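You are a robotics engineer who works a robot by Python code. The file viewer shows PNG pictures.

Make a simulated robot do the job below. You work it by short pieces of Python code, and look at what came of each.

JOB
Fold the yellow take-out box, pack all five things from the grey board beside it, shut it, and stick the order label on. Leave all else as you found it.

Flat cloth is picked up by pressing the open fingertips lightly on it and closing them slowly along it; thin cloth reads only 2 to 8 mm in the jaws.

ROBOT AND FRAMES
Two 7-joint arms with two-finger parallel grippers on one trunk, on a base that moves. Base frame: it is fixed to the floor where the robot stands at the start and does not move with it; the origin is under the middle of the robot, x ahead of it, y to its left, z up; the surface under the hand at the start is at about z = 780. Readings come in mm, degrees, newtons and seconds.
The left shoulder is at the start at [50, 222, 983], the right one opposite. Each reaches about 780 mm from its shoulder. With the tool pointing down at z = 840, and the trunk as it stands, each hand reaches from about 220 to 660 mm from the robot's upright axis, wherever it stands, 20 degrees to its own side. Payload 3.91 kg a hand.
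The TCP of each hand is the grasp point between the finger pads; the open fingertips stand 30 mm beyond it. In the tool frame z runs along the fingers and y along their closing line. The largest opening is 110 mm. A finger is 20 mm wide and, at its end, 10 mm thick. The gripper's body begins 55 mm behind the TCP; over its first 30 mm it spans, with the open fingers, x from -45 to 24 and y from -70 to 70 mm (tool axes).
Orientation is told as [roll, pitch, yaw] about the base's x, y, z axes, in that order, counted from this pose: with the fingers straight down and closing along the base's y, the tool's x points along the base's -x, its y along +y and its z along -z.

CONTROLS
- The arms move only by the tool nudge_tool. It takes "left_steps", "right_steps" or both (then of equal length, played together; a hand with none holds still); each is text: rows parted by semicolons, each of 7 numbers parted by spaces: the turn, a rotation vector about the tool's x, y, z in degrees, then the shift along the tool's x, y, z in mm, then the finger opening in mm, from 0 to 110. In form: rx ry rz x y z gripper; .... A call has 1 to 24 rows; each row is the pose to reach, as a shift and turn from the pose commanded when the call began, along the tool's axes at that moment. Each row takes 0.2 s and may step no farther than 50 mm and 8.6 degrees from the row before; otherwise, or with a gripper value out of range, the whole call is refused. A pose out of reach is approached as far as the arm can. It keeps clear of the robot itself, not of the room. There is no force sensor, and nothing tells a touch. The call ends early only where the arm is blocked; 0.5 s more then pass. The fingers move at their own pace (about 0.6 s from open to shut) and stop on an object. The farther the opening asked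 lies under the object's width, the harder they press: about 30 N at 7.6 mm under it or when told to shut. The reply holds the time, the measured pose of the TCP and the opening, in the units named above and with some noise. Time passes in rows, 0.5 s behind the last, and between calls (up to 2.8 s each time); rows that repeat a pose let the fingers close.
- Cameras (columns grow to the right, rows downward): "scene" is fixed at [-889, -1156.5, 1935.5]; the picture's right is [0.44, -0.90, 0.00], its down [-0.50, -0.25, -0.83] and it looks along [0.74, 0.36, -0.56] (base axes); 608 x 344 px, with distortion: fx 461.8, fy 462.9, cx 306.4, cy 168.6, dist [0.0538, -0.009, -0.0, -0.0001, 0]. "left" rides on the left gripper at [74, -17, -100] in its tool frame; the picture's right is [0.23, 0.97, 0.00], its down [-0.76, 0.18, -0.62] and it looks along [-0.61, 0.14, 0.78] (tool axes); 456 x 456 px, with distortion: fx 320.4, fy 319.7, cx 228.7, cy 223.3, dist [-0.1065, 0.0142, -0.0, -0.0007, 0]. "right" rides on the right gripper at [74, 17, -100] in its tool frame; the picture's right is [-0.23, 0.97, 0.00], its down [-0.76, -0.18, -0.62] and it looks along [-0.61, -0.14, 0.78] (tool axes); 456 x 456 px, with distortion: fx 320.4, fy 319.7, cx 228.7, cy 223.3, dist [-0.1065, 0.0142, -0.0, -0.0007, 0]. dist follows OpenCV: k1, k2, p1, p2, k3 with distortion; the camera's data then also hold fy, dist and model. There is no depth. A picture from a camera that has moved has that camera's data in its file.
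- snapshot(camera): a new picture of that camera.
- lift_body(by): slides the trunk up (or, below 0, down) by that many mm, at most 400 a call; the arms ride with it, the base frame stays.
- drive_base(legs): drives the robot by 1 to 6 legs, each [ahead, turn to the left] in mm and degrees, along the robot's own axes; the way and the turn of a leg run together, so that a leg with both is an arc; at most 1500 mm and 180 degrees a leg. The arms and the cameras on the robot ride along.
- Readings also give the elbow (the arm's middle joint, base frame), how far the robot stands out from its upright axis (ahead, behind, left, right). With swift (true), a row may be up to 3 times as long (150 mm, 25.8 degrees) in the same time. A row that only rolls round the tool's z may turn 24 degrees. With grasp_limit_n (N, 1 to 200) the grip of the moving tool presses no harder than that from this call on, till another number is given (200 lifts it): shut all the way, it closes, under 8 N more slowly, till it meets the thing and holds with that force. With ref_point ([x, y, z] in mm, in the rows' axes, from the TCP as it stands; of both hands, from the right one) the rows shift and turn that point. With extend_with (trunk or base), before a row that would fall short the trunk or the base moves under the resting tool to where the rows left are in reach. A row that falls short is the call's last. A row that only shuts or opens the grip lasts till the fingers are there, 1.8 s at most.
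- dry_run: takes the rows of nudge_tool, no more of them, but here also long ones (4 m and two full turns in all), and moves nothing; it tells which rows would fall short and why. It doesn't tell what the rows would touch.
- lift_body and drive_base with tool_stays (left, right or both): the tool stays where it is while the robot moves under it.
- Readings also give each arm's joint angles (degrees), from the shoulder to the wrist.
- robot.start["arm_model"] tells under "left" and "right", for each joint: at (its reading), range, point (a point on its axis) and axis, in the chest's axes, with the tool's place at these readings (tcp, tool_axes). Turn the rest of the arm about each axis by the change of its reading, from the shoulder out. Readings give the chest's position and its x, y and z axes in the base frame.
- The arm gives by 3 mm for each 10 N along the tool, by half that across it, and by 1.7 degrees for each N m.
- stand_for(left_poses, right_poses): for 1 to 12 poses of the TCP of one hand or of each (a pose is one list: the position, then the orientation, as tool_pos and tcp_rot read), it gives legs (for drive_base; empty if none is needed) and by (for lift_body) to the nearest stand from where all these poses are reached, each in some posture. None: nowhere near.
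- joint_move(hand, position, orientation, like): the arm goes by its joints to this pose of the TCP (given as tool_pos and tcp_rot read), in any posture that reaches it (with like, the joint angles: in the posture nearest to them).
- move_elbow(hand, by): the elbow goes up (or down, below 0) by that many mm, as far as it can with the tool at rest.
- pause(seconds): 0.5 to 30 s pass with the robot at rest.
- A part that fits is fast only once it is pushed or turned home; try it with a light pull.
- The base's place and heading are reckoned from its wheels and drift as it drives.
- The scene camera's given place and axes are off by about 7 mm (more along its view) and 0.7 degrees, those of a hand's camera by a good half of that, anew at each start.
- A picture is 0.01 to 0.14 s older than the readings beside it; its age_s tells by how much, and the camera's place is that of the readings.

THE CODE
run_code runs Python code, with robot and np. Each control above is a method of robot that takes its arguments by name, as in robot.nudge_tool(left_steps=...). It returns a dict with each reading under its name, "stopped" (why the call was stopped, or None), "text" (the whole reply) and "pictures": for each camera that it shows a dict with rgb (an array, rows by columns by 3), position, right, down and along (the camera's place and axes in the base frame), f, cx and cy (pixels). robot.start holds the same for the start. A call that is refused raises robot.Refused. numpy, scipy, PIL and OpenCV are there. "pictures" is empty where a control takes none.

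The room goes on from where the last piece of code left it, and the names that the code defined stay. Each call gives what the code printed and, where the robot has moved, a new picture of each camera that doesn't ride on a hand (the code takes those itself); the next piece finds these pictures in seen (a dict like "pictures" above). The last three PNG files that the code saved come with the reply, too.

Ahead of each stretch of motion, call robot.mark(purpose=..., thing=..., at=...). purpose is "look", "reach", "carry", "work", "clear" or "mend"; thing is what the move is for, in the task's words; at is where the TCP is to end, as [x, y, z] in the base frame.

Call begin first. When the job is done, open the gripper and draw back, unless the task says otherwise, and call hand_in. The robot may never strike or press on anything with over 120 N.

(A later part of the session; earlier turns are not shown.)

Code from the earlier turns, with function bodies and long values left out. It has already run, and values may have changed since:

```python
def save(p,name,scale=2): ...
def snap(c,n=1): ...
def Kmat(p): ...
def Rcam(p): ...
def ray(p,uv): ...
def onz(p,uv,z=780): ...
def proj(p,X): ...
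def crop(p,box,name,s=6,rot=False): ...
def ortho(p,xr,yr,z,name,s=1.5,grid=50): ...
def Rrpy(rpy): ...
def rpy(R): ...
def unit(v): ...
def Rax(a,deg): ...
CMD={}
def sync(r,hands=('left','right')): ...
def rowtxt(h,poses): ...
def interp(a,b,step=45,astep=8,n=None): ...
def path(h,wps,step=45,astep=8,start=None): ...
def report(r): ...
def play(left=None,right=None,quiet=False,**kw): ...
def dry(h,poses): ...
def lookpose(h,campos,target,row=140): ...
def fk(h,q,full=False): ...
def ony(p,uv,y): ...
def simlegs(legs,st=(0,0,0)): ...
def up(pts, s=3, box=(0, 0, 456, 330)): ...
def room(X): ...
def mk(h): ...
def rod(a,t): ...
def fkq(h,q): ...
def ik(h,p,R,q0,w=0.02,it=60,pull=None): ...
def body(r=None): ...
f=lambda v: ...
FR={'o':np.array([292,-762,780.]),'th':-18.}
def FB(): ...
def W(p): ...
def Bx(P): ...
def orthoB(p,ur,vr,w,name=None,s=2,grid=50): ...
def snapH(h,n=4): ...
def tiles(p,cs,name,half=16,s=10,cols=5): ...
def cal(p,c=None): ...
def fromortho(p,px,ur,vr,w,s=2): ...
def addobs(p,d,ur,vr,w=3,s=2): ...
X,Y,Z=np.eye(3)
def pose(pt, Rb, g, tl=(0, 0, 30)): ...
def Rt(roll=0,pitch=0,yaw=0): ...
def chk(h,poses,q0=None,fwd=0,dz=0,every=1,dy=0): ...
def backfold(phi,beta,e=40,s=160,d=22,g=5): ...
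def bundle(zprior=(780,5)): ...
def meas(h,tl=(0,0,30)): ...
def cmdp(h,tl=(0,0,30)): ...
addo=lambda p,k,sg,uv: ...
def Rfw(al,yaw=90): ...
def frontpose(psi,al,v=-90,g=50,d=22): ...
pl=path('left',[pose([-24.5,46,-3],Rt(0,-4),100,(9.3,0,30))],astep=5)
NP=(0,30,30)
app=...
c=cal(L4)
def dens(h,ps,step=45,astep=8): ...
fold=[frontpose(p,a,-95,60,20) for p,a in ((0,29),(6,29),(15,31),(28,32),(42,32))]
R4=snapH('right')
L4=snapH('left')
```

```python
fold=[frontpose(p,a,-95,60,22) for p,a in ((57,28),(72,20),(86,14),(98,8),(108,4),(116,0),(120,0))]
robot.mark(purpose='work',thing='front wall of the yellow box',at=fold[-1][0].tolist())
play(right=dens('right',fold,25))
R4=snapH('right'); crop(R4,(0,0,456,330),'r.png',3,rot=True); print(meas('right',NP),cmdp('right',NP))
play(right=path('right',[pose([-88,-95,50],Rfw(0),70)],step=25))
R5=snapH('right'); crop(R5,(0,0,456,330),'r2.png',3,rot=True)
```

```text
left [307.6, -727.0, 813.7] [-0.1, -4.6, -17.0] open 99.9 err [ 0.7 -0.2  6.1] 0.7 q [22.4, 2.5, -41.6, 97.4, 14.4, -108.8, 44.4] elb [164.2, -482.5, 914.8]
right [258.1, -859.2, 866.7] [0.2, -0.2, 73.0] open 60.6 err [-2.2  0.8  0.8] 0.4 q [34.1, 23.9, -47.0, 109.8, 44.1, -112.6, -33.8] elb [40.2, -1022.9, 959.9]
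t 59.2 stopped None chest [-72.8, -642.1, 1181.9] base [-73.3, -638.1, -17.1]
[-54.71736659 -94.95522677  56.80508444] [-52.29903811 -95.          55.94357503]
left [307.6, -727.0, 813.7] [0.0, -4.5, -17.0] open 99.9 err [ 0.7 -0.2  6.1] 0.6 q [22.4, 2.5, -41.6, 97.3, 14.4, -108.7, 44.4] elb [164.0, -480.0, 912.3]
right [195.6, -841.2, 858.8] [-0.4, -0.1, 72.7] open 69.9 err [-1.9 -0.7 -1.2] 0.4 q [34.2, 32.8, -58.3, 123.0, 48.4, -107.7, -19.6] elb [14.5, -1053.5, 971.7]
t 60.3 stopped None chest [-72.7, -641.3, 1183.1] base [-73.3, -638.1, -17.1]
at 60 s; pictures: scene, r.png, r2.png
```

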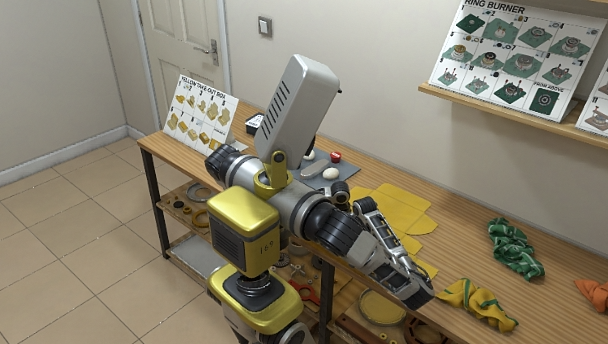

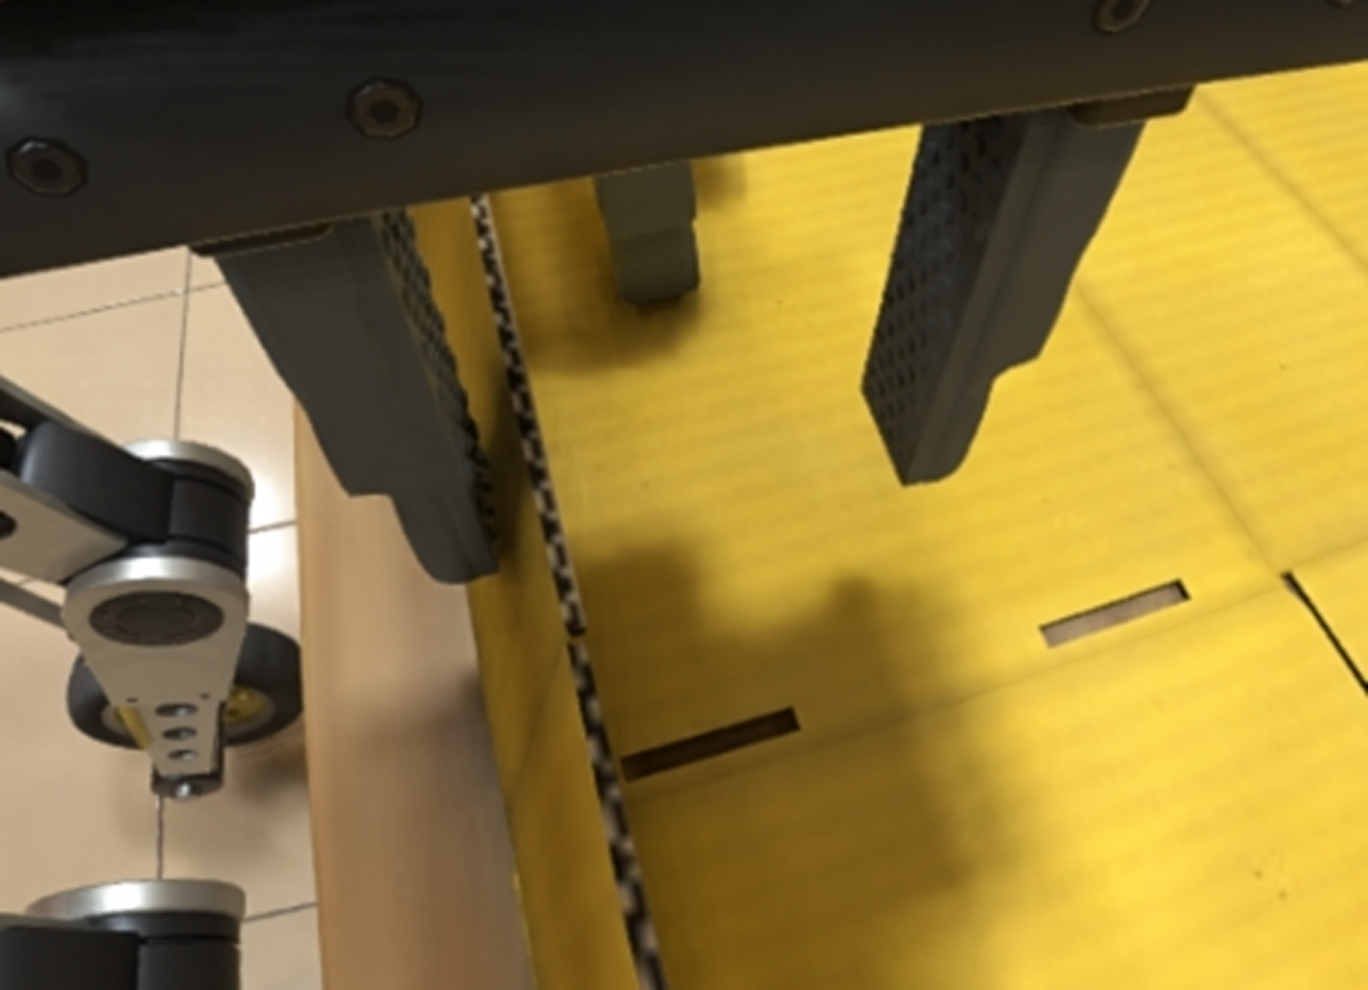

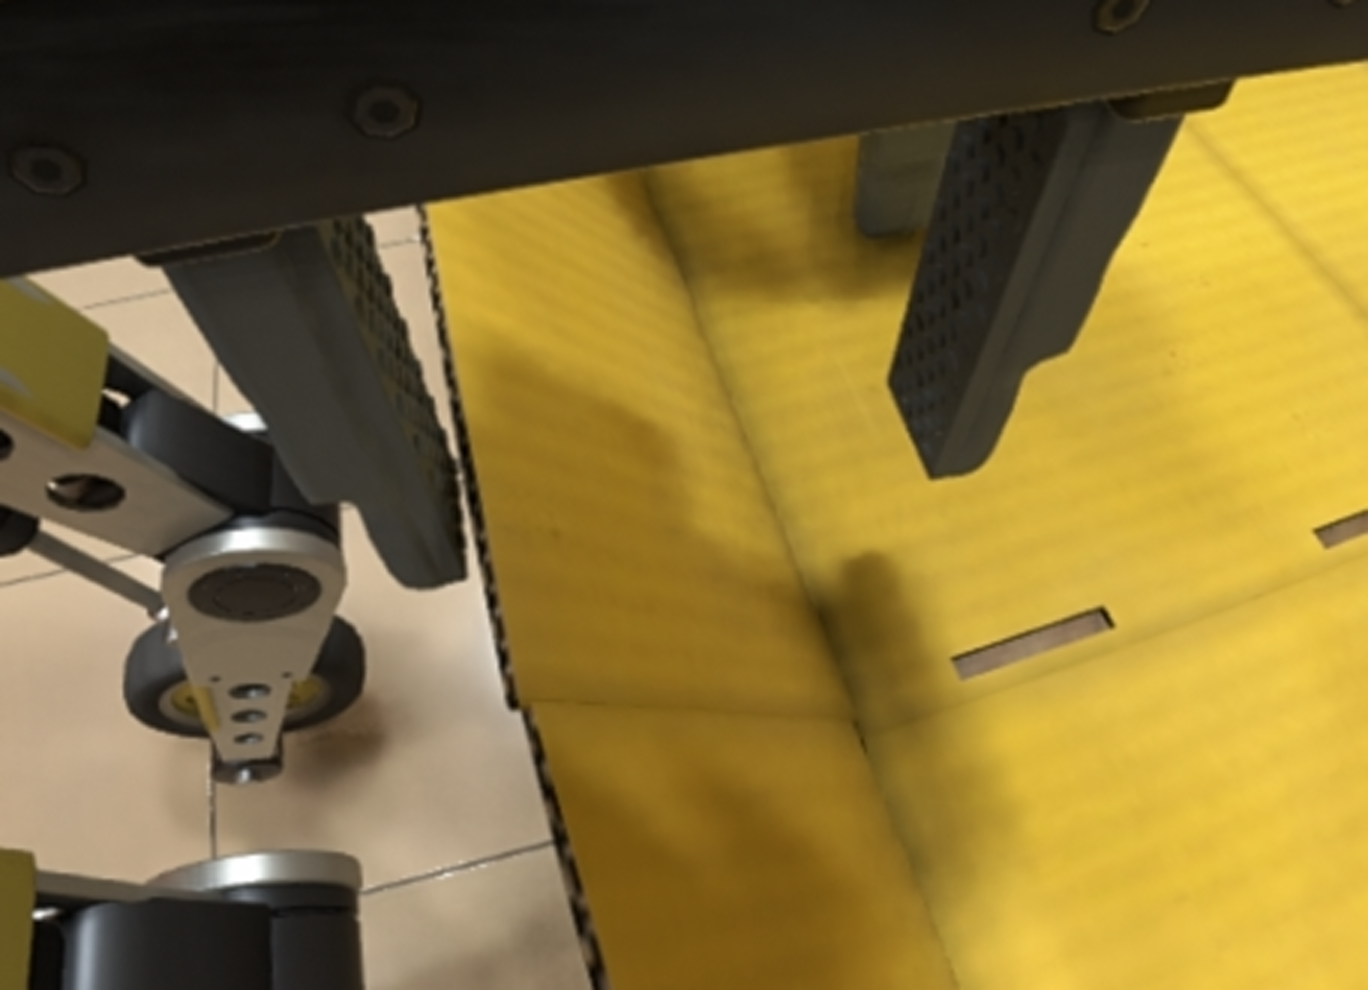

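```python
def onplane(p,uv,n,d):  # box-frame plane n.x=d
    c=cal(p) if 'hand' in p else p
    o=Bx(c['position']); r=ray(c,uv)@FB(); n=np.asarray(n,float); return o+r*((d-o@n)/(r@n))[:,None]
for p,px in ((R4,[578,632]),(R5,[518,706])):
    P=onplane(p,up([px]),Y,-128)[0]; print(P.round(1),np.degrees(np.arctan2(P[2]-2.7,-82.5-P[0])).round(1),np.hypot(P[2]-2.7,P[0]+82.5).round(1))
print(meas('right',(0,35,30)))
crop(R5,(270,100,340,280),'r.png',6,rot=True)
```

```text
[ -45.5 -128.    84.8] 114.2 90.1
[-119.9 -128.    52.9] 53.3 62.7
[-124.42859866  -96.20022691   48.55643303]
at 60 s; pictures: r.png
```

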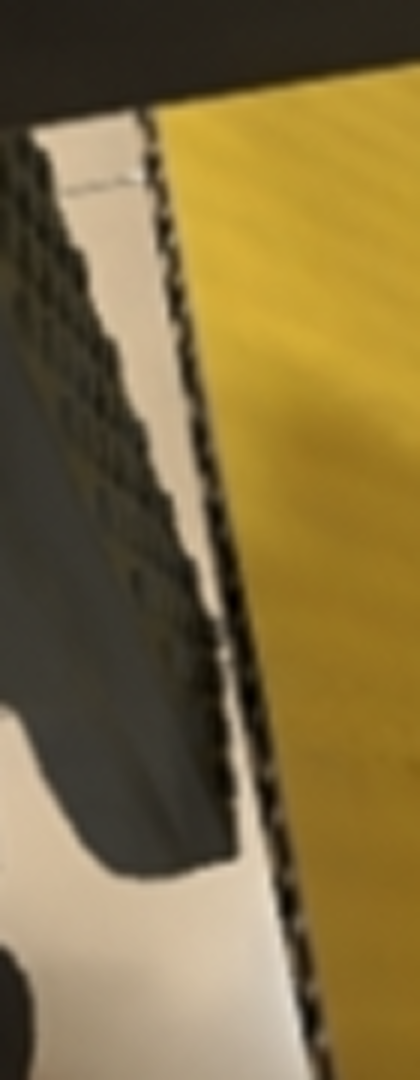

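```python
def oncyl(p,uv,pt,axis,r):
    c=cal(p) if 'hand' in p else p
    o=Bx(c['position'])-pt; a=unit(axis); out=[]
    for d in ray(c,uv)@FB():
        op=o-(o@a)*a; dp=d-(d@a)*a; A=dp@dp; Bq=op@dp; C=op@op-r*r; D=Bq*Bq-A*C
        out.append([pt+o+d*t for t in ((-Bq-np.sqrt(max(D,0)))/A,(-Bq+np.sqrt(max(D,0)))/A)])
    return np.array(out)
def fwang(p,px):
    P=oncyl(p,up(px),np.array([-82.5,0,2.7]),Y,80)[:,0]; return np.degrees(np.arctan2(P[:,2]-2.7,-82.5-P[:,0])).round(1),P.round(1)
print(fwang(R4,[[587,632],[487,195]]),fwang(R5,[[520,706],[427,205]]))
robot.mark(purpose='work',thing='front wall of the yellow box',at=CMD['right'][0].tolist())
play(right=[[CMD['right'][0],CMD['right'][1],110]])
R6=snapH('right'); crop(R6,(0,0,456,330),'r2.png',3,rot=True)
```

```text
(array([118.1, 114.6]), array([[ -44.9, -123.7,   73.3],
       [ -49.2,  -46.5,   75.5]])) (array([63.9, 59.9]), array([[-117.6, -135.2,   74.6],
       [-122.6,  -52.8,   71.9]]))
left [307.6, -727.0, 813.7] [0.0, -4.5, -17.0] open 99.9 err [ 0.7 -0.2  6.1] 0.6 q [22.4, 2.5, -41.6, 97.3, 14.4, -108.8, 44.4] elb [164.0, -480.0, 912.3]
right [196.1, -840.8, 860.7] [0.1, 0.2, 72.7] open 110.0 err [-1.4 -0.3  0.7] 0.2 q [34.5, 32.4, -58.3, 122.6, 48.7, -108.2, -19.6] elb [16.6, -1050.7, 970.5]
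t 60.8 stopped None chest [-72.7, -641.3, 1183.0] base [-73.3, -638.1, -17.1]
at 61 s; pictures: scene, r2.png
```

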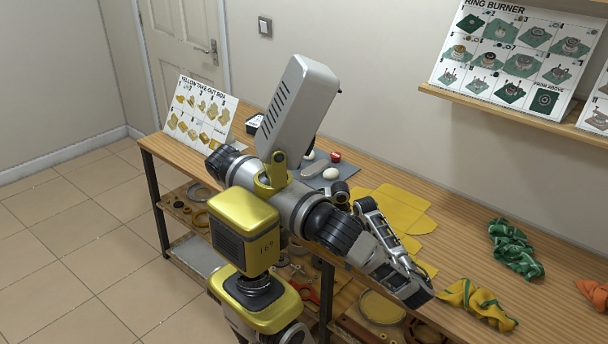

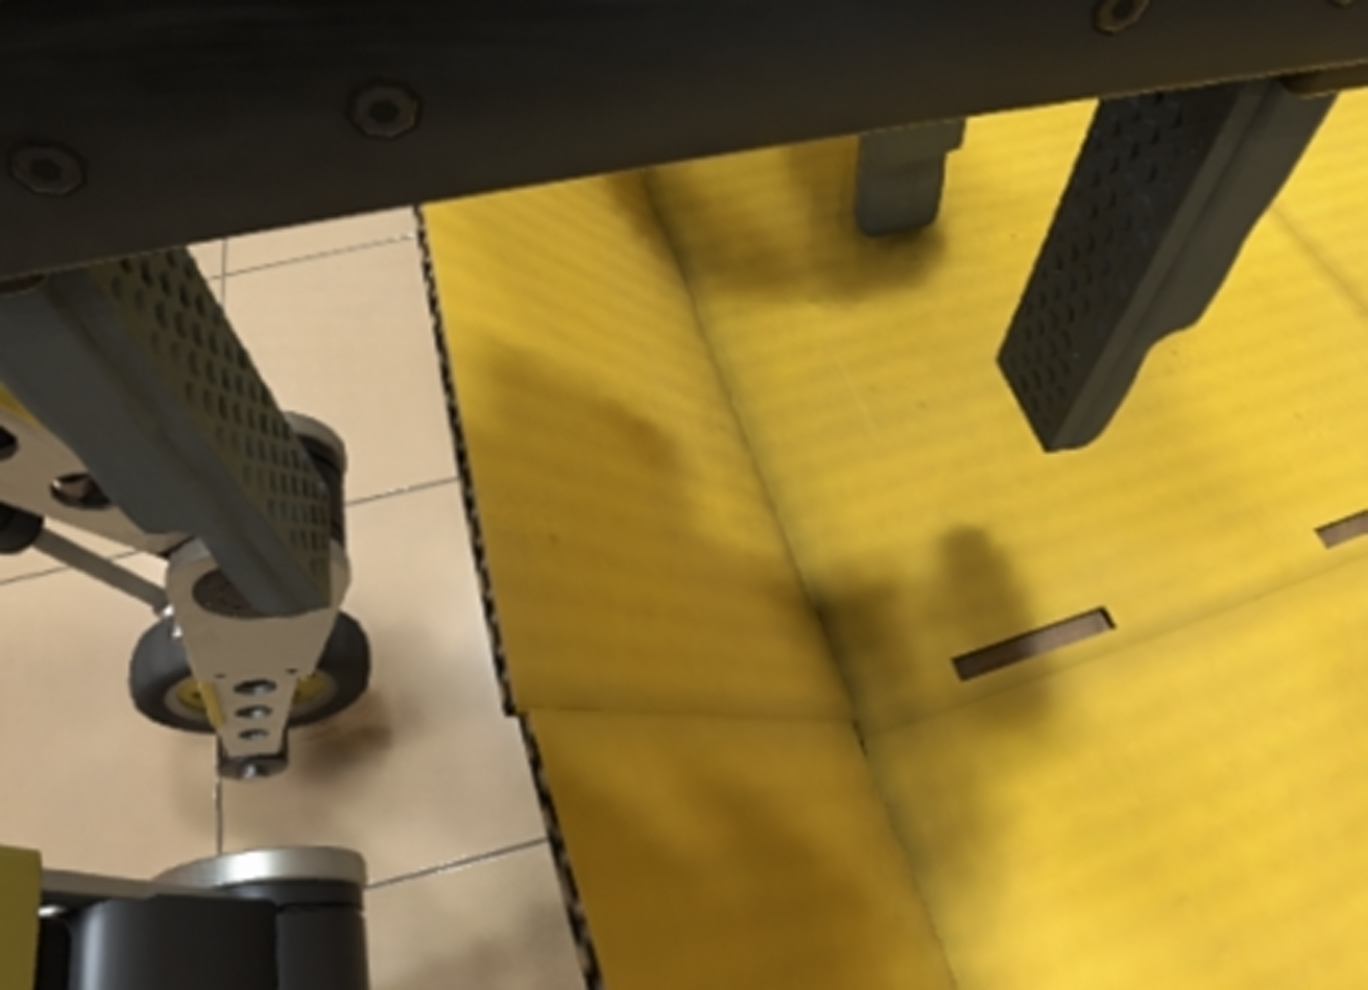

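```python
LC=(9.3,0,30)
pl=path('left',[pose([-22,46,10],Rt(0,-4),100,LC),pose([40,48,10],Rt(0,-2),100,LC)+[35],pose([44,48,-3],Rt(0,-2),100,LC)+[7]])
def fw2(psi,r=60,g=50,v=-95):
    p=np.radians(psi); return pose([-82.5-r*np.cos(p)-3*np.sin(p),v,2.7+r*np.sin(p)-3*np.cos(p)],Rfw(0),g,(0,g/2,30))
pr=path('right',[pose([-127,-95,52],Rfw(0),50,(0,25,30))],step=4)
n=max(len(pl),len(pr)); pr+=[pr[-1]]*(n-len(pr))
pr=path('right',[fw2(a) for a in (72,88,104,118,130,140,147,151)],step=25,start=pr[-1]) if False else pr+path('right',[fw2(a) for a in (72,88,104,118,130,140,147,151)],step=25,start=pr[-1])
robot.mark(purpose='work',thing='front wall of the yellow box',at=pr[-1][0].tolist())
play(left=pl,right=pr)
R4=snapH('right'); crop(R4,(0,0,456,330),'r.png',3,rot=True); print(meas('right',(0,25,30)),cmdp('right',(0,25,30)))
play(right=path('right',[fw2(130,64),fw2(105,66),pose([-84,-95,52],Rfw(0),56)],step=25))
R5=snapH('right'); crop(R5,(0,0,456,330),'r2.png',3,rot=True)
```

```text
left [374.2, -746.0, 812.9] [0.0, -2.4, -16.9] open 100.0 err [ 0.3 -0.5  5.6] 0.5 q [33.1, -1.3, -37.6, 79.0, 17.9, -104.2, 38.6] elb [204.2, -514.9, 943.6]
right [274.1, -864.0, 846.2] [0.1, -0.2, 72.8] open 50.4 err [-1.3  0.7  1.8] 0.2 q [47.2, 30.8, -64.8, 104.0, 55.2, -98.0, -27.2] elb [61.9, -1059.3, 1008.0]
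t 63.7 stopped None chest [-73.9, -640.8, 1181.9] base [-73.3, -638.1, -17.1]
[-32.96139138 -94.68131104  36.24386141] [-31.47724643 -95.          34.41243634]
left [374.6, -746.2, 813.0] [0.0, -2.5, -16.8] open 99.9 err [ 0.7 -0.7  5.7] 0.7 q [33.1, -1.3, -37.7, 78.9, 17.8, -104.0, 38.7] elb [200.6, -512.3, 944.0]
right [199.5, -840.9, 861.3] [-0.1, -0.3, 72.7] open 56.3 err [-1.9  0.8 -0.7] 0.3 q [43.4, 36.2, -67.4, 122.3, 54.7, -101.3, -14.9] elb [32.8, -1075.3, 1003.1]
t 65.2 stopped None chest [-72.7, -642.4, 1181.8] base [-73.3, -638.1, -17.1]
at 65 s; pictures: scene, r.png, r2.png
```

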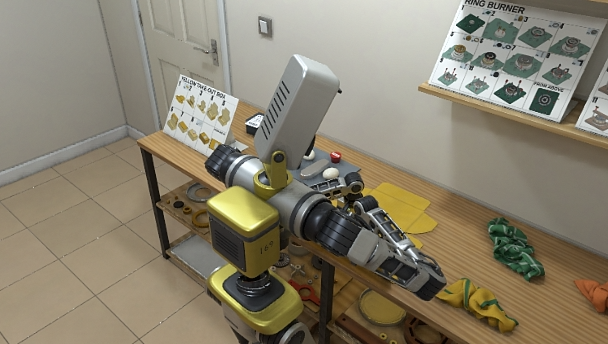

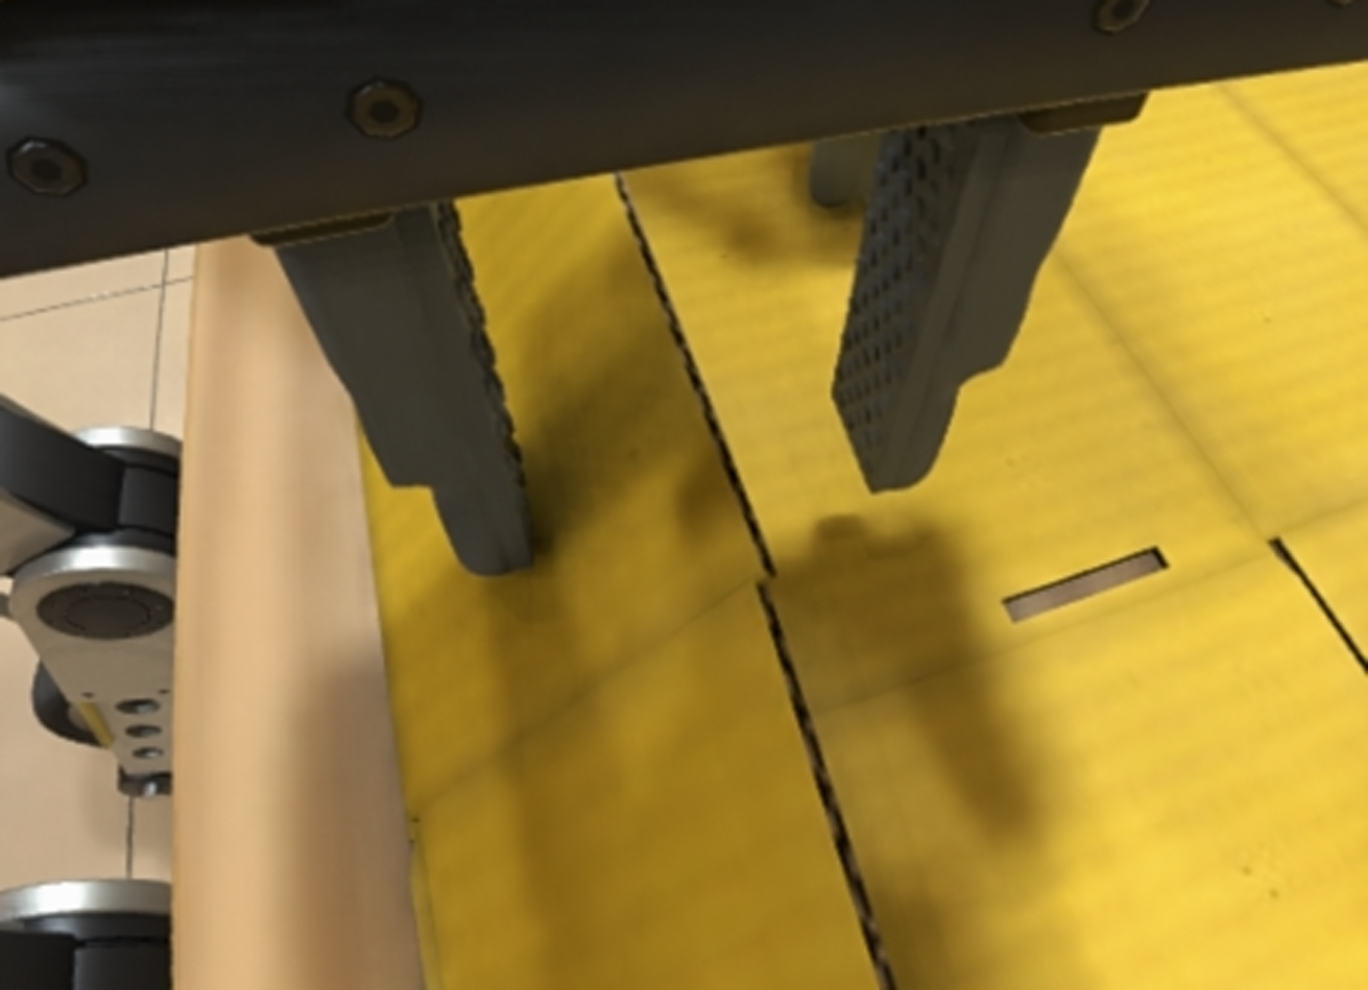

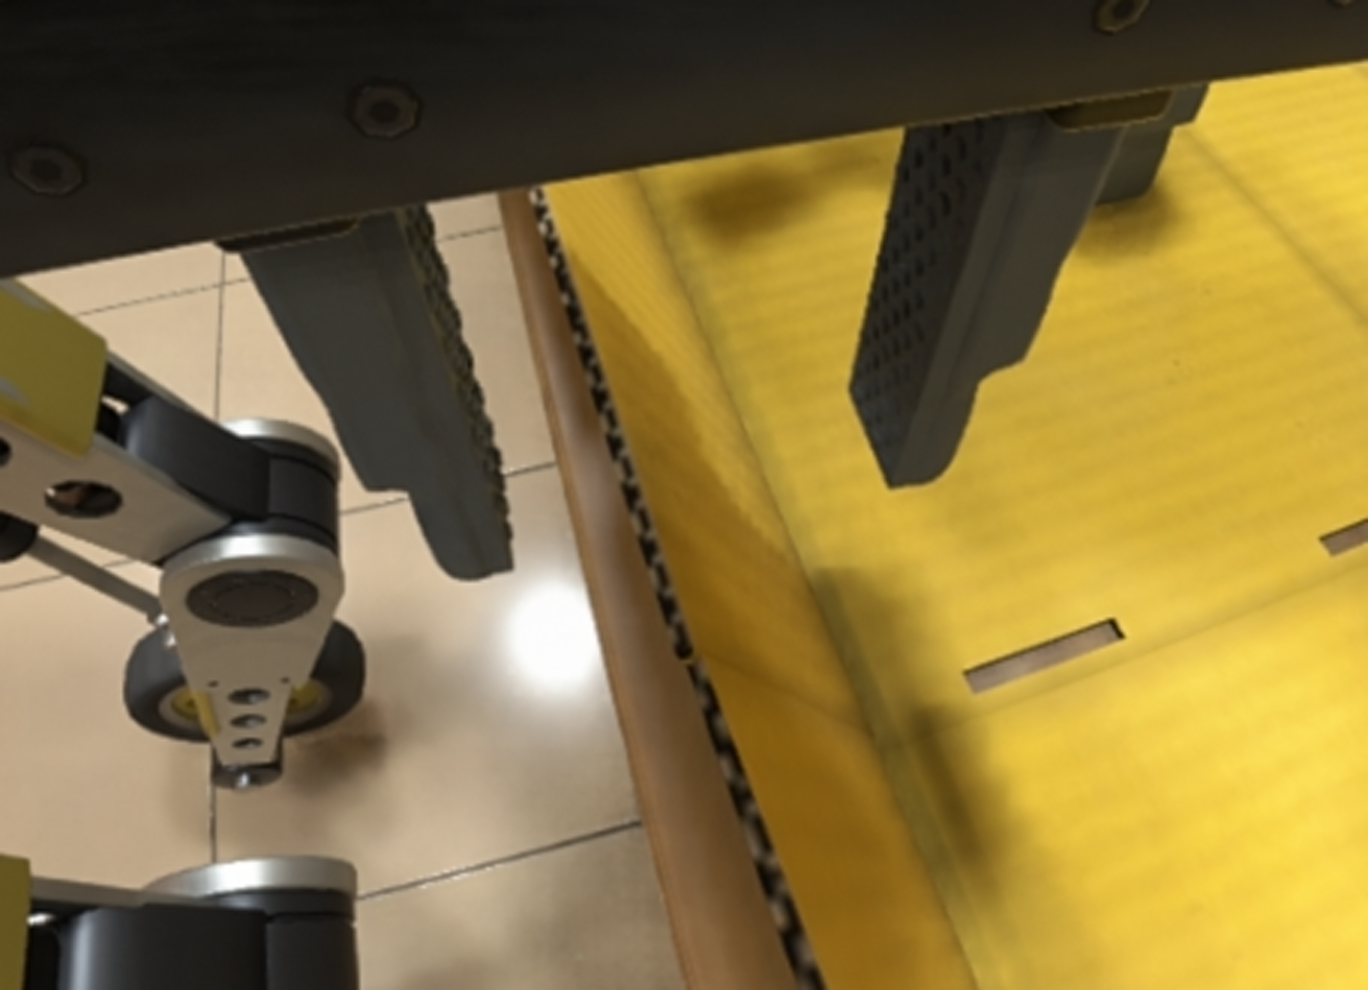

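```python
print(fwang(R4,[[775,575],[622,178]]),fwang(R5,[[692,657],[543,188]]))
print(Bx(onz(cal(R5),up([[965,675],[1114,619],[973,693],[1124,636],[878,748]]),782.7)).round(1))
```

```text
(array([169.1, 171.5]), array([[   2.8, -107.3,   19.1],
       [  -3. ,   -3.4,   14.6]])) (array([81.2, 77.2]), array([[ -94.8, -134.8,   81.8],
       [-100.2,  -58.6,   80.7]]))
[[ -39.3 -122.6    2.7]
 [  -6.3 -119.7    2.7]
 [ -39.1 -126.2    2.7]
 [  -6.1 -123.4    2.7]
 [ -59.6 -131.3    2.7]]
at 65 s; pictures: none, as the robot has not moved
```

```python
print(Bx(onz(cal(R4),up([[1004,602],[1158,548],[1013,622],[1167,566],[1277,540]]),782.7)).round(1))
L4=snapH('left'); crop(L4,(0,0,456,330),'l.png',3,rot=True)
orthoB(cal(R5),(-120,200),(-250,100),2.7,'r.png',s=3); orthoB(cal(L4),(-80,200),(-100,250),2.7,'l2.png',s=3)
```

```text
[[  44.4 -115.5    2.7]
 [  77.4 -113.1    2.7]
 [  44.4 -119.4    2.7]
 [  77.2 -116.9    2.7]
 [ 101.2 -117.8    2.7]]
at 65 s; pictures: l.png, r.png, l2.png
```

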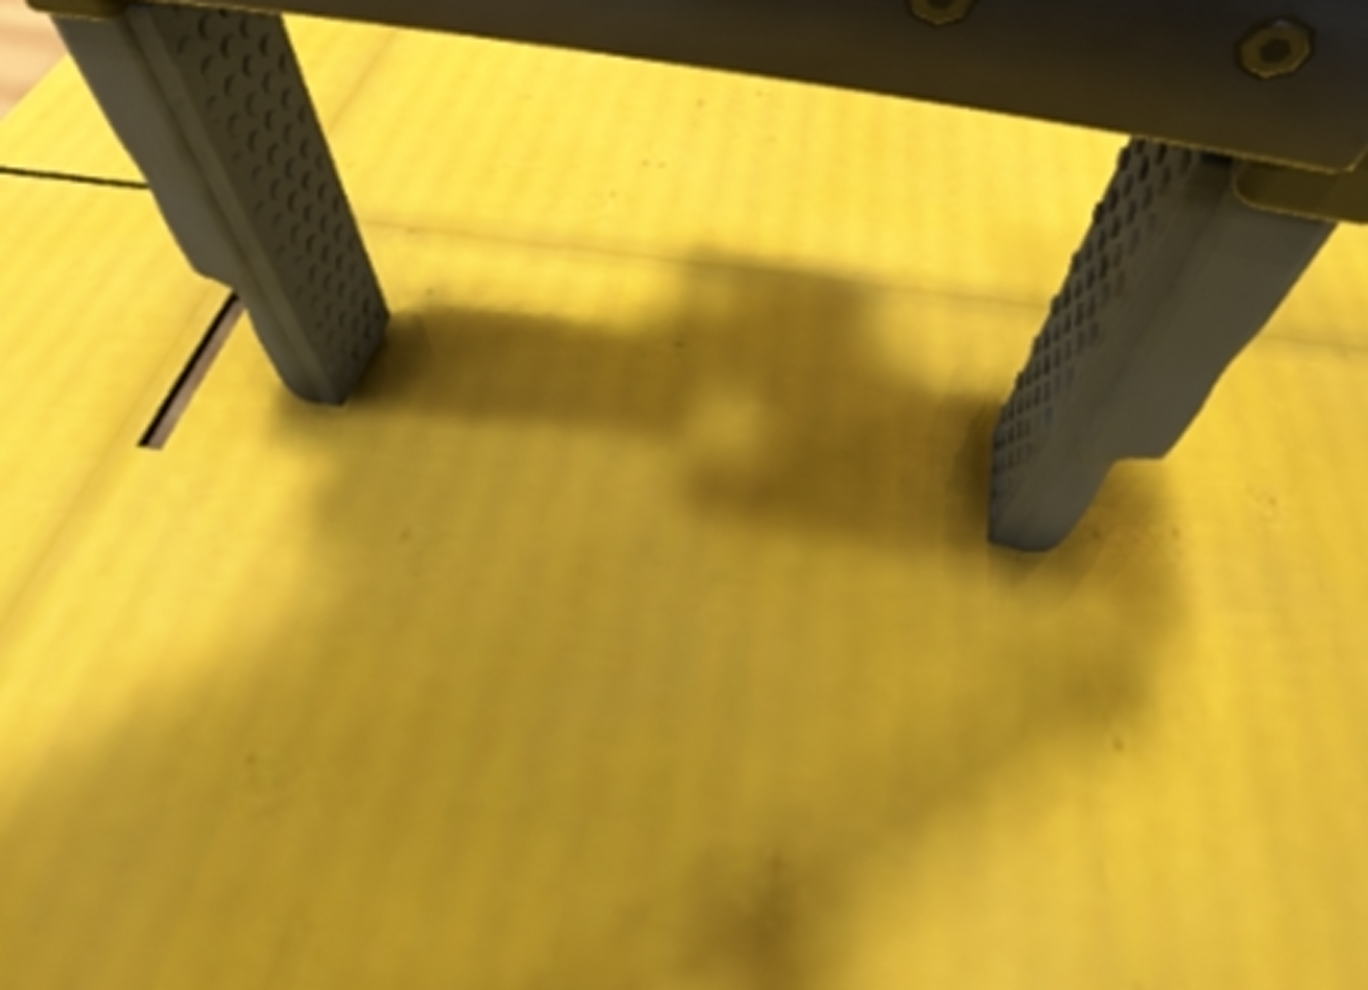

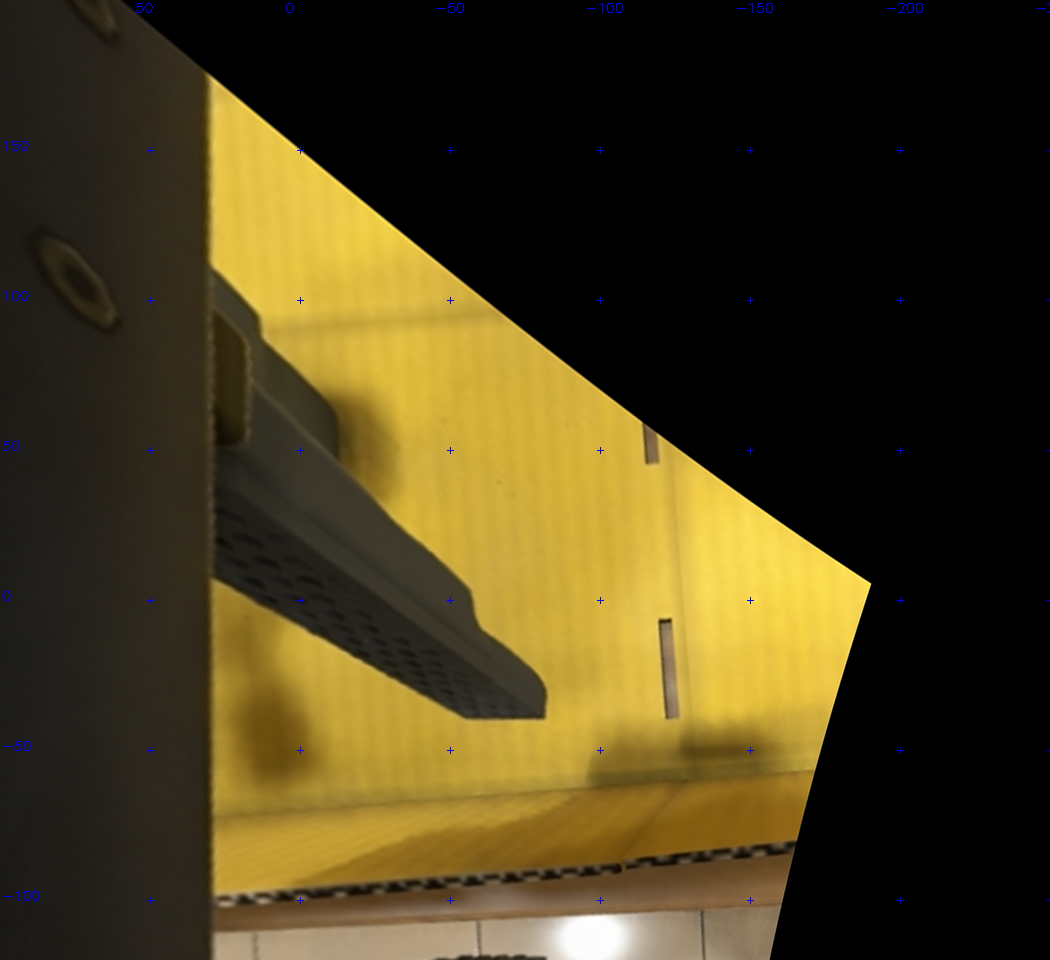

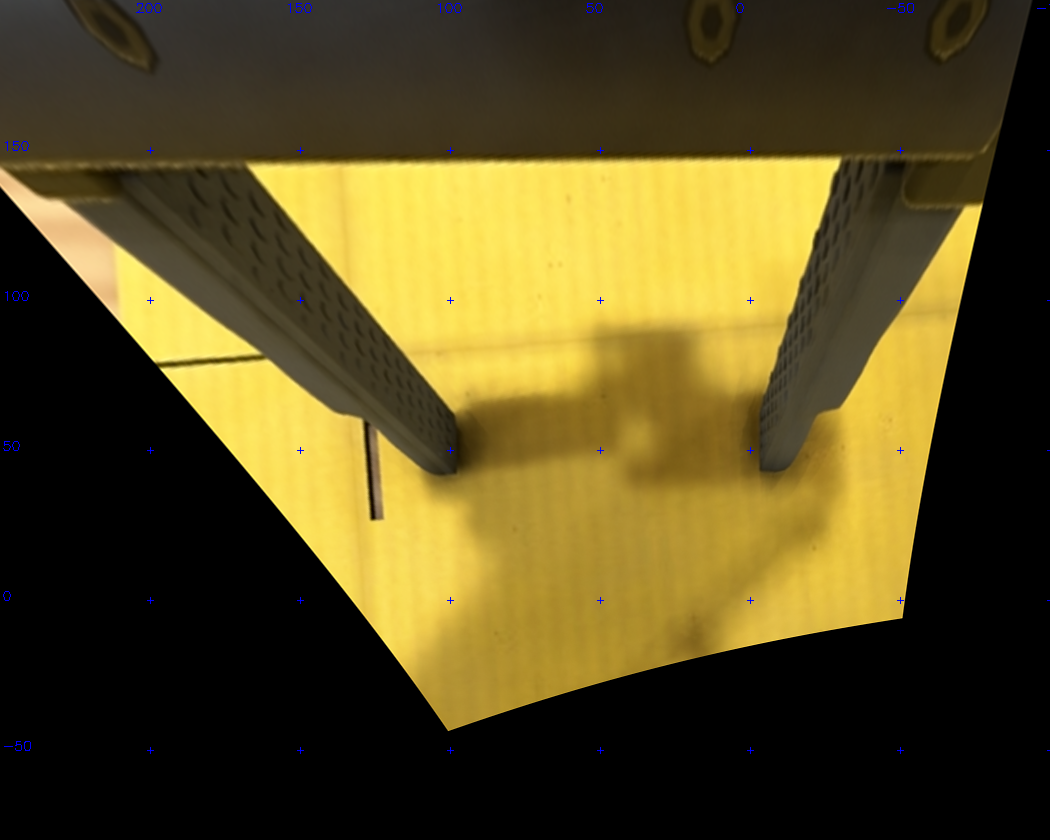

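```python
def refit(model,obs,apply=True):
    m=np.array(model,float)[:,:2]; o=np.array(obs,float)[:,:2]; mc=m.mean(0); oc=o.mean(0)
    H=(m-mc).T@(o-oc); th=np.arctan2(H[0,1]-H[1,0],H[0,0]+H[1,1]); R=np.array([[np.cos(th),-np.sin(th)],[np.sin(th),np.cos(th)]])
    t=oc-R@mc; print('shift',t.round(1),'turn',np.degrees(th).round(2),'res',(o-(m@R.T+t)).round(1).tolist())
    if apply: FR['o']=W([t[0],t[1],0]); FR['th']+=np.degrees(th); print(FR)
refit([(-59.5,-122.5),(-26.5,-122.5),(26.5,-122.5),(59.5,-122.5),(26.5,122.5),(82.5,197)],[(-39.2,-124.4),(-6.2,-121.5),(44.4,-117.4),(77.3,-115),(27,124.5),(78,197)])
print(fwang(R4,[[775,575],[622,178]]),fwang(R5,[[692,657],[543,188]]))
print(Bx(onz(cal(R5),up([[878,748],[640,172]]),782.7)).round(1), meas('right'), meas('left'))
```

```text
shift [10.1  0.9] turn 4.08 res [[1.4, 1.1], [1.4, 1.7], [-0.8, 2.0], [-0.8, 2.0], [-0.8, -0.5], [-0.3, -6.3]]
{'o': array([ 319.65961408, -777.96603382,  780.        ]), 'th': np.float64(-13.176409136305246)}
(array([137.8, 138.5]), array([[ -23.3, -122.3,   56.5],
       [ -22.6,  -47.5,   55.7]])) (array([67.1, 67. ]), array([[-113.6, -126.1,   76.4],
       [-113.8,  -46.7,   76.3]]))
[[ -78.9 -126.9    2.7]
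 [ -79.    32.4    2.7]] [-102.58683626  -88.51456967   51.30045692] [47.55886002 43.37068064  3.02855335]
at 65 s; pictures: none, as the robot has not moved
```

```python
FR['o']=W([0,1.2,0])
keep=dict(FR)
P=Bx(onz(cal(R6),up([[952,658],[1104,607],[960,679],[1113,626],[1313,530],[1324,547]]),782.7)); print(P.round(1))
refit([(-59.5,-120.5),(-26.5,-120.5),(-59.5,-124.5),(-26.5,-124.5),(26.5,-120.5),(26.5,-124.5)],P)
print(fwang(R6,[[517,710],[425,205]]), Bx(onz(cal(R6),up([[862,738],[645,172]]),782.7)).round(1))
FR.update(keep)
R7=snapH('right'); print(np.abs(R7['rgb']-R5['rgb']).mean())
crop(R7,(190,60,300,280),'r.png',5,rot=True)
```

```text
[[ -64.  -119.9    2.7]
 [ -31.3 -120.4    2.7]
 [ -64.4 -123.9    2.7]
 [ -31.6 -124.3    2.7]
 [  20.5 -120.7    2.7]
 [  20.2 -124.7    2.7]]
shift [-4.1 -0. ] turn -0.54 res [[0.7, 0.1], [0.5, -0.1], [0.4, 0.0], [0.2, -0.1], [-0.8, 0.1], [-1.0, 0.0]]
{'o': array([ 315.91694565, -775.86991945,  780.        ]), 'th': np.float64(-13.719160583657096)}
(array([51.1, 51.5]), array([[-132.8, -126.8,   64.9],
       [-132.3,  -39.8,   65.3]])) [[ -80.4 -128.8    2.7]
 [ -78.5   23.6    2.7]]
0.7265649045860265
at 65 s; pictures: r.png
```

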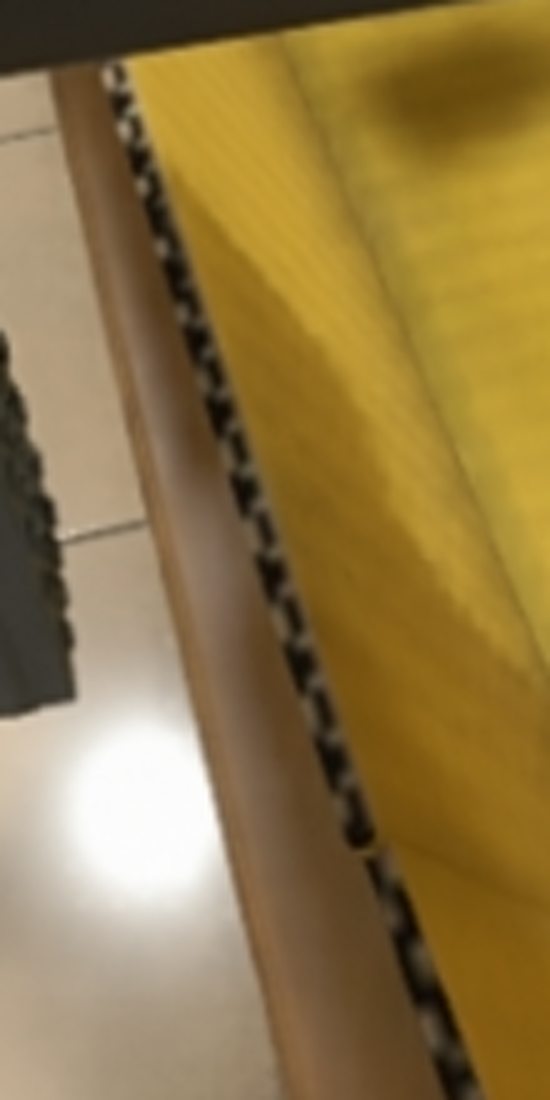

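```python
print(cmdp('left',LC),cmdp('right'),FR)
pl=[[CMD['left'][0]+[0,0,-2.5],CMD['left'][1],100],[CMD['left'][0]+[0,0,-5],CMD['left'][1],100]]
def fw2(psi,r=62,g=50,v=-88):
    p=np.radians(psi); return pose([-82-r*np.cos(p)-3*np.sin(p),v,2.7+r*np.sin(p)-3*np.cos(p)],Rfw(0),g,(0,g/2,30))
pr=path('right',[fw2(70)+[6]]+[fw2(a) for a in (86,102,118,132,144,154,162)],step=25)
robot.mark(purpose='work',thing='front wall of the yellow box',at=pr[-1][0].tolist())
play(left=pl,right=pr)
d=meas('right',(0,25,30))-cmdp('right',(0,25,30)); print(d)
if d[2]<4.5:
    play(right=[fw2(168),fw2(173),fw2(177)]); print(meas('right',(0,25,30)),cmdp('right',(0,25,30)))
R4=snapH('right'); crop(R4,(0,0,456,330),'r.png',3,rot=True)
play(right=path('right',[fw2(150,66),fw2(125,68),fw2(100,68),pose([-88,-88,52],Rfw(0),50)],step=30))
R5=snapH('right'); crop(R5,(0,0,456,330),'r2.png',3,rot=True)
```

```text
[37.19364167 43.34706138 -3.        ] [-100.66370513  -90.17579034   52.        ] {'o': array([ 319.93315407, -776.79762641,  780.        ]), 'th': np.float64(-13.176409136305246)}
left [374.7, -746.3, 812.8] [0.0, -2.4, -16.8] open 99.9 err [ 0.8 -0.8 10.5] 0.6 q [33.3, -1.4, -37.6, 78.1, 17.9, -103.7, 38.5] elb [203.5, -515.3, 942.3]
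right [297.8, -861.9, 844.7] [1.2, -0.2, 77.0] open 51.8 err [-3.1  0.8 10. ] 1.2 q [50.7, 27.6, -66.8, 96.6, 57.4, -96.3, -33.8] elb [82.2, -1051.0, 1015.3]
t 67.8 stopped None chest [-74.4, -641.4, 1182.8] base [-73.4, -638.1, -17.1]
[-3.81280369  0.11685597 10.51809633]
left [373.4, -746.3, 812.7] [0.0, -2.1, -16.9] open 99.9 err [-0.5 -0.8 10.4] 0.4 q [33.4, -1.5, -37.5, 78.2, 18.0, -104.1, 38.5] elb [203.5, -515.3, 942.3]
right [212.1, -842.5, 861.7] [-0.1, -0.1, 76.9] open 50.3 err [-2.1 -0.1 -0.3] 0.2 q [44.9, 34.8, -67.6, 119.2, 55.3, -100.9, -20.4] elb [42.6, -1069.0, 1005.5]
t 70.5 stopped None chest [-73.3, -641.4, 1183.3] base [-73.3, -638.1, -17.1]
at 70 s; pictures: scene, r.png, r2.png
```

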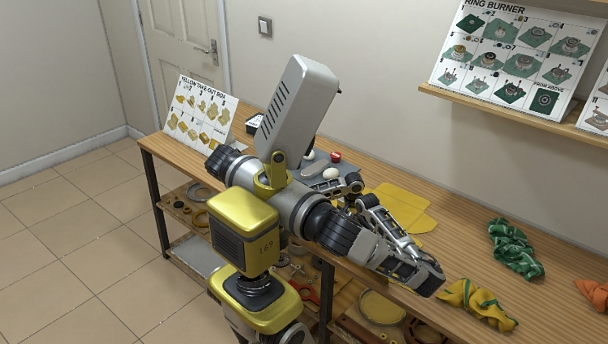

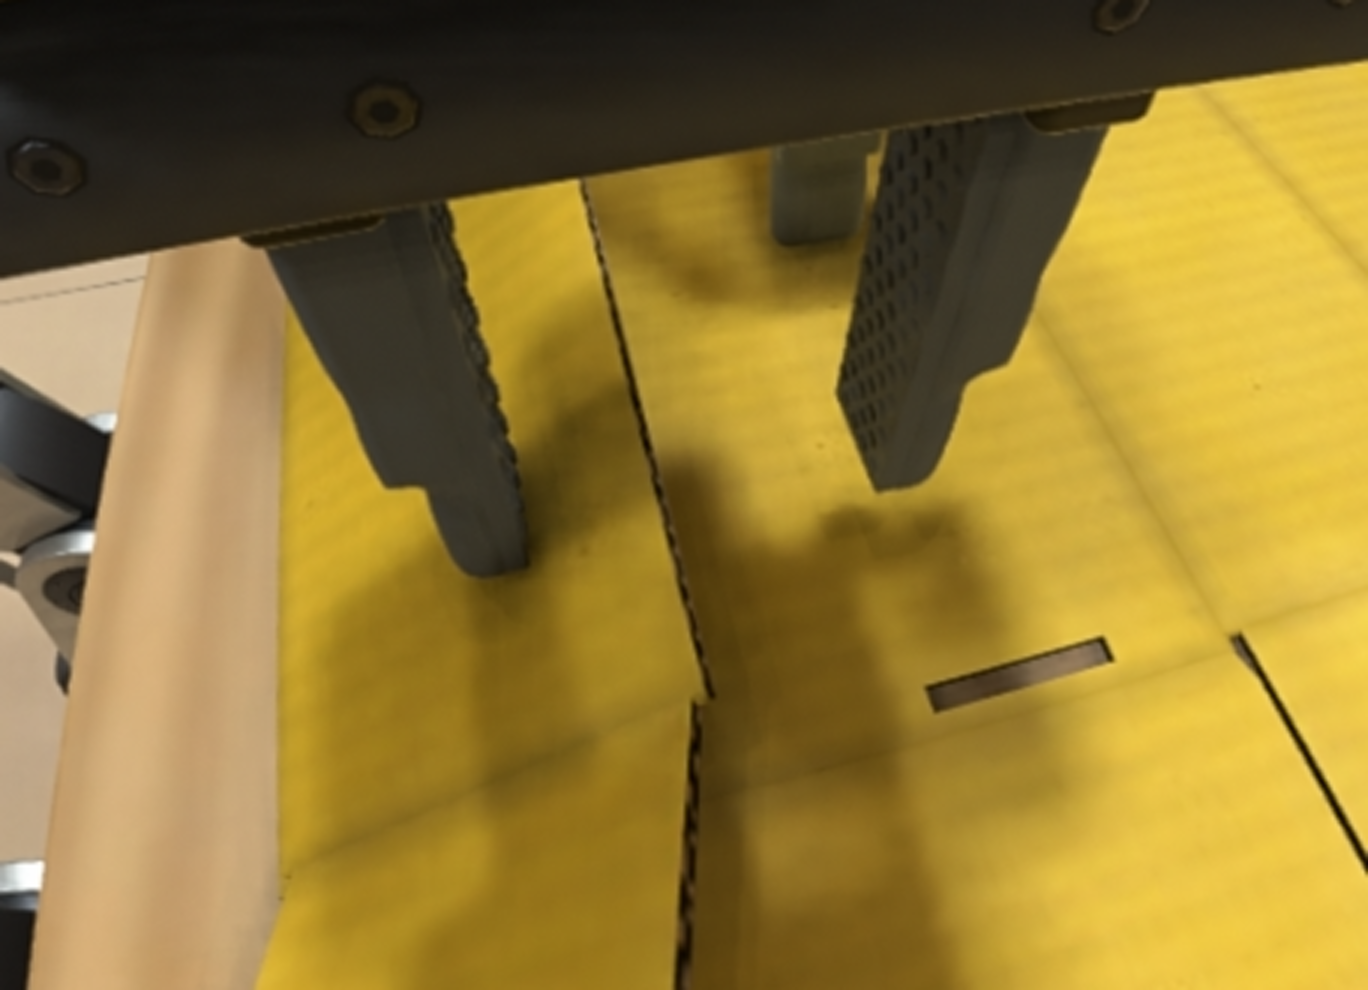

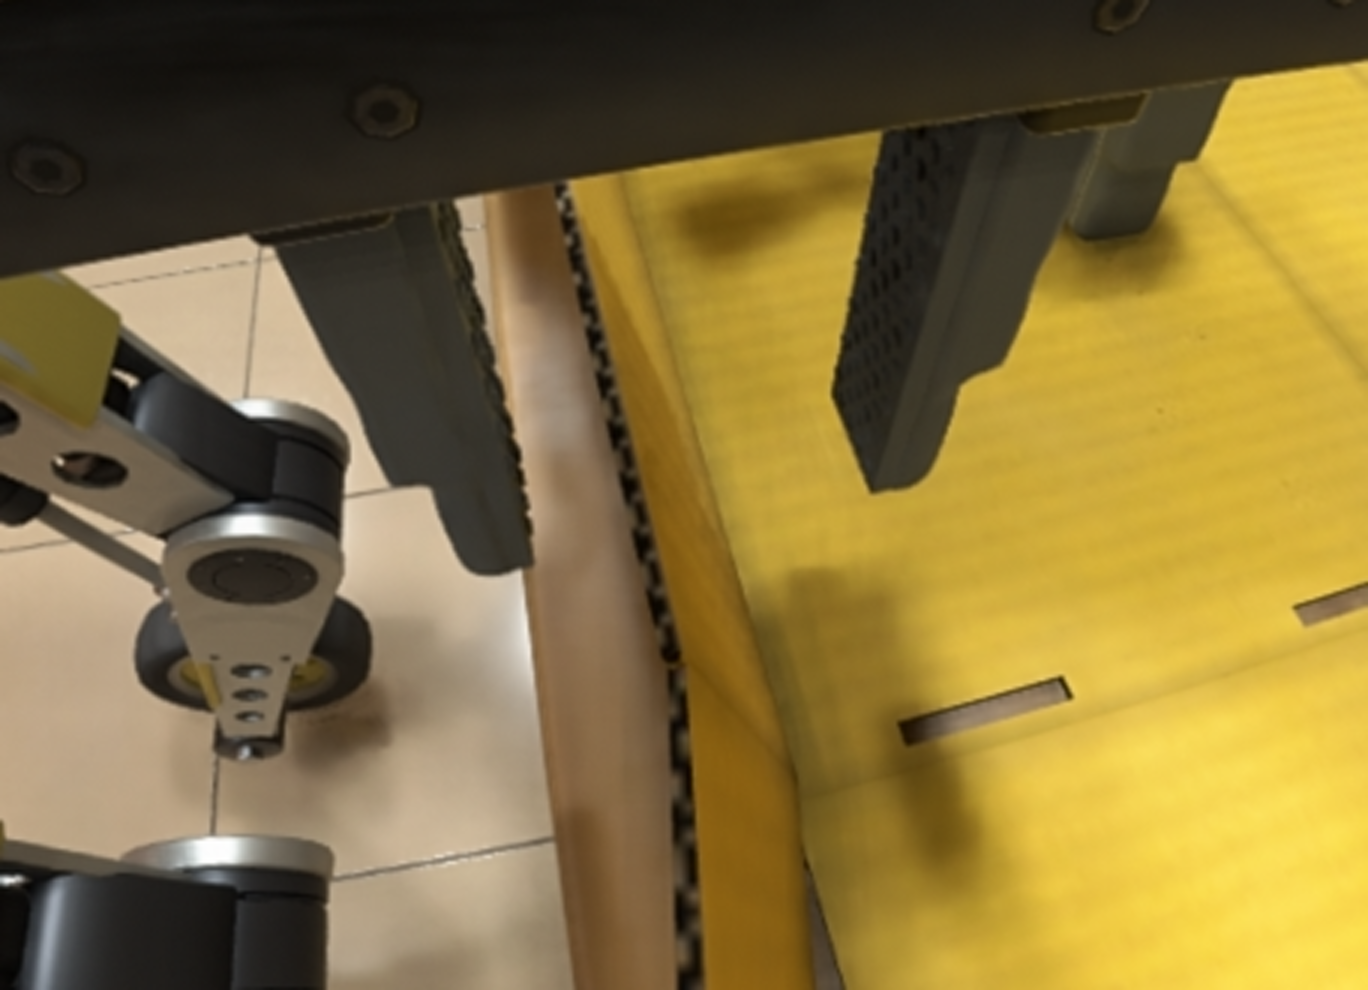

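```python
P=Bx(onz(cal(R5),up([[898,722],[1063,677],[906,746],[1073,699],[1293,607],[1304,627]]),782.7))
refit([(-59.5,-120.5),(-26.5,-120.5),(-59.5,-124.5),(-26.5,-124.5),(26.5,-120.5),(26.5,-124.5)],P,apply=False)
print(fwang(R4,[[714,697],[586,182]]),fwang(R5,[[682,662],[568,182]]))
print('ear top',Bx(onz(cal(R5),up([[687,672],[702,985]]),780+76)).round(1),'ear bottom',Bx(onz(cal(R5),up([[803,860],[815,985]]),780+6)).round(1))
S=snap('scene',6); crop(S,(270,160,450,310),'c.png',7)
```

```text
shift [0.9 1.2] turn 0.36 res [[0.3, 0.2], [0.4, 0.1], [0.2, -0.2], [0.4, -0.2], [-0.5, 0.2], [-0.7, -0.1]]
(array([156.9, 156.1]), array([[  -8.9, -123. ,   34. ],
       [  -9.4,  -21.1,   35.1]])) (array([78.2, 77.9]), array([[ -98.9, -126.2,   81. ],
       [ -99.3,  -50.5,   80.9]]))
ear top [[ -98.3 -125.7   76. ]
 [-103.8 -155.3   76. ]] ear bottom [[ -81.6 -138.     6. ]
 [ -85.  -156.1    6. ]]
at 70 s; pictures: c.png
```

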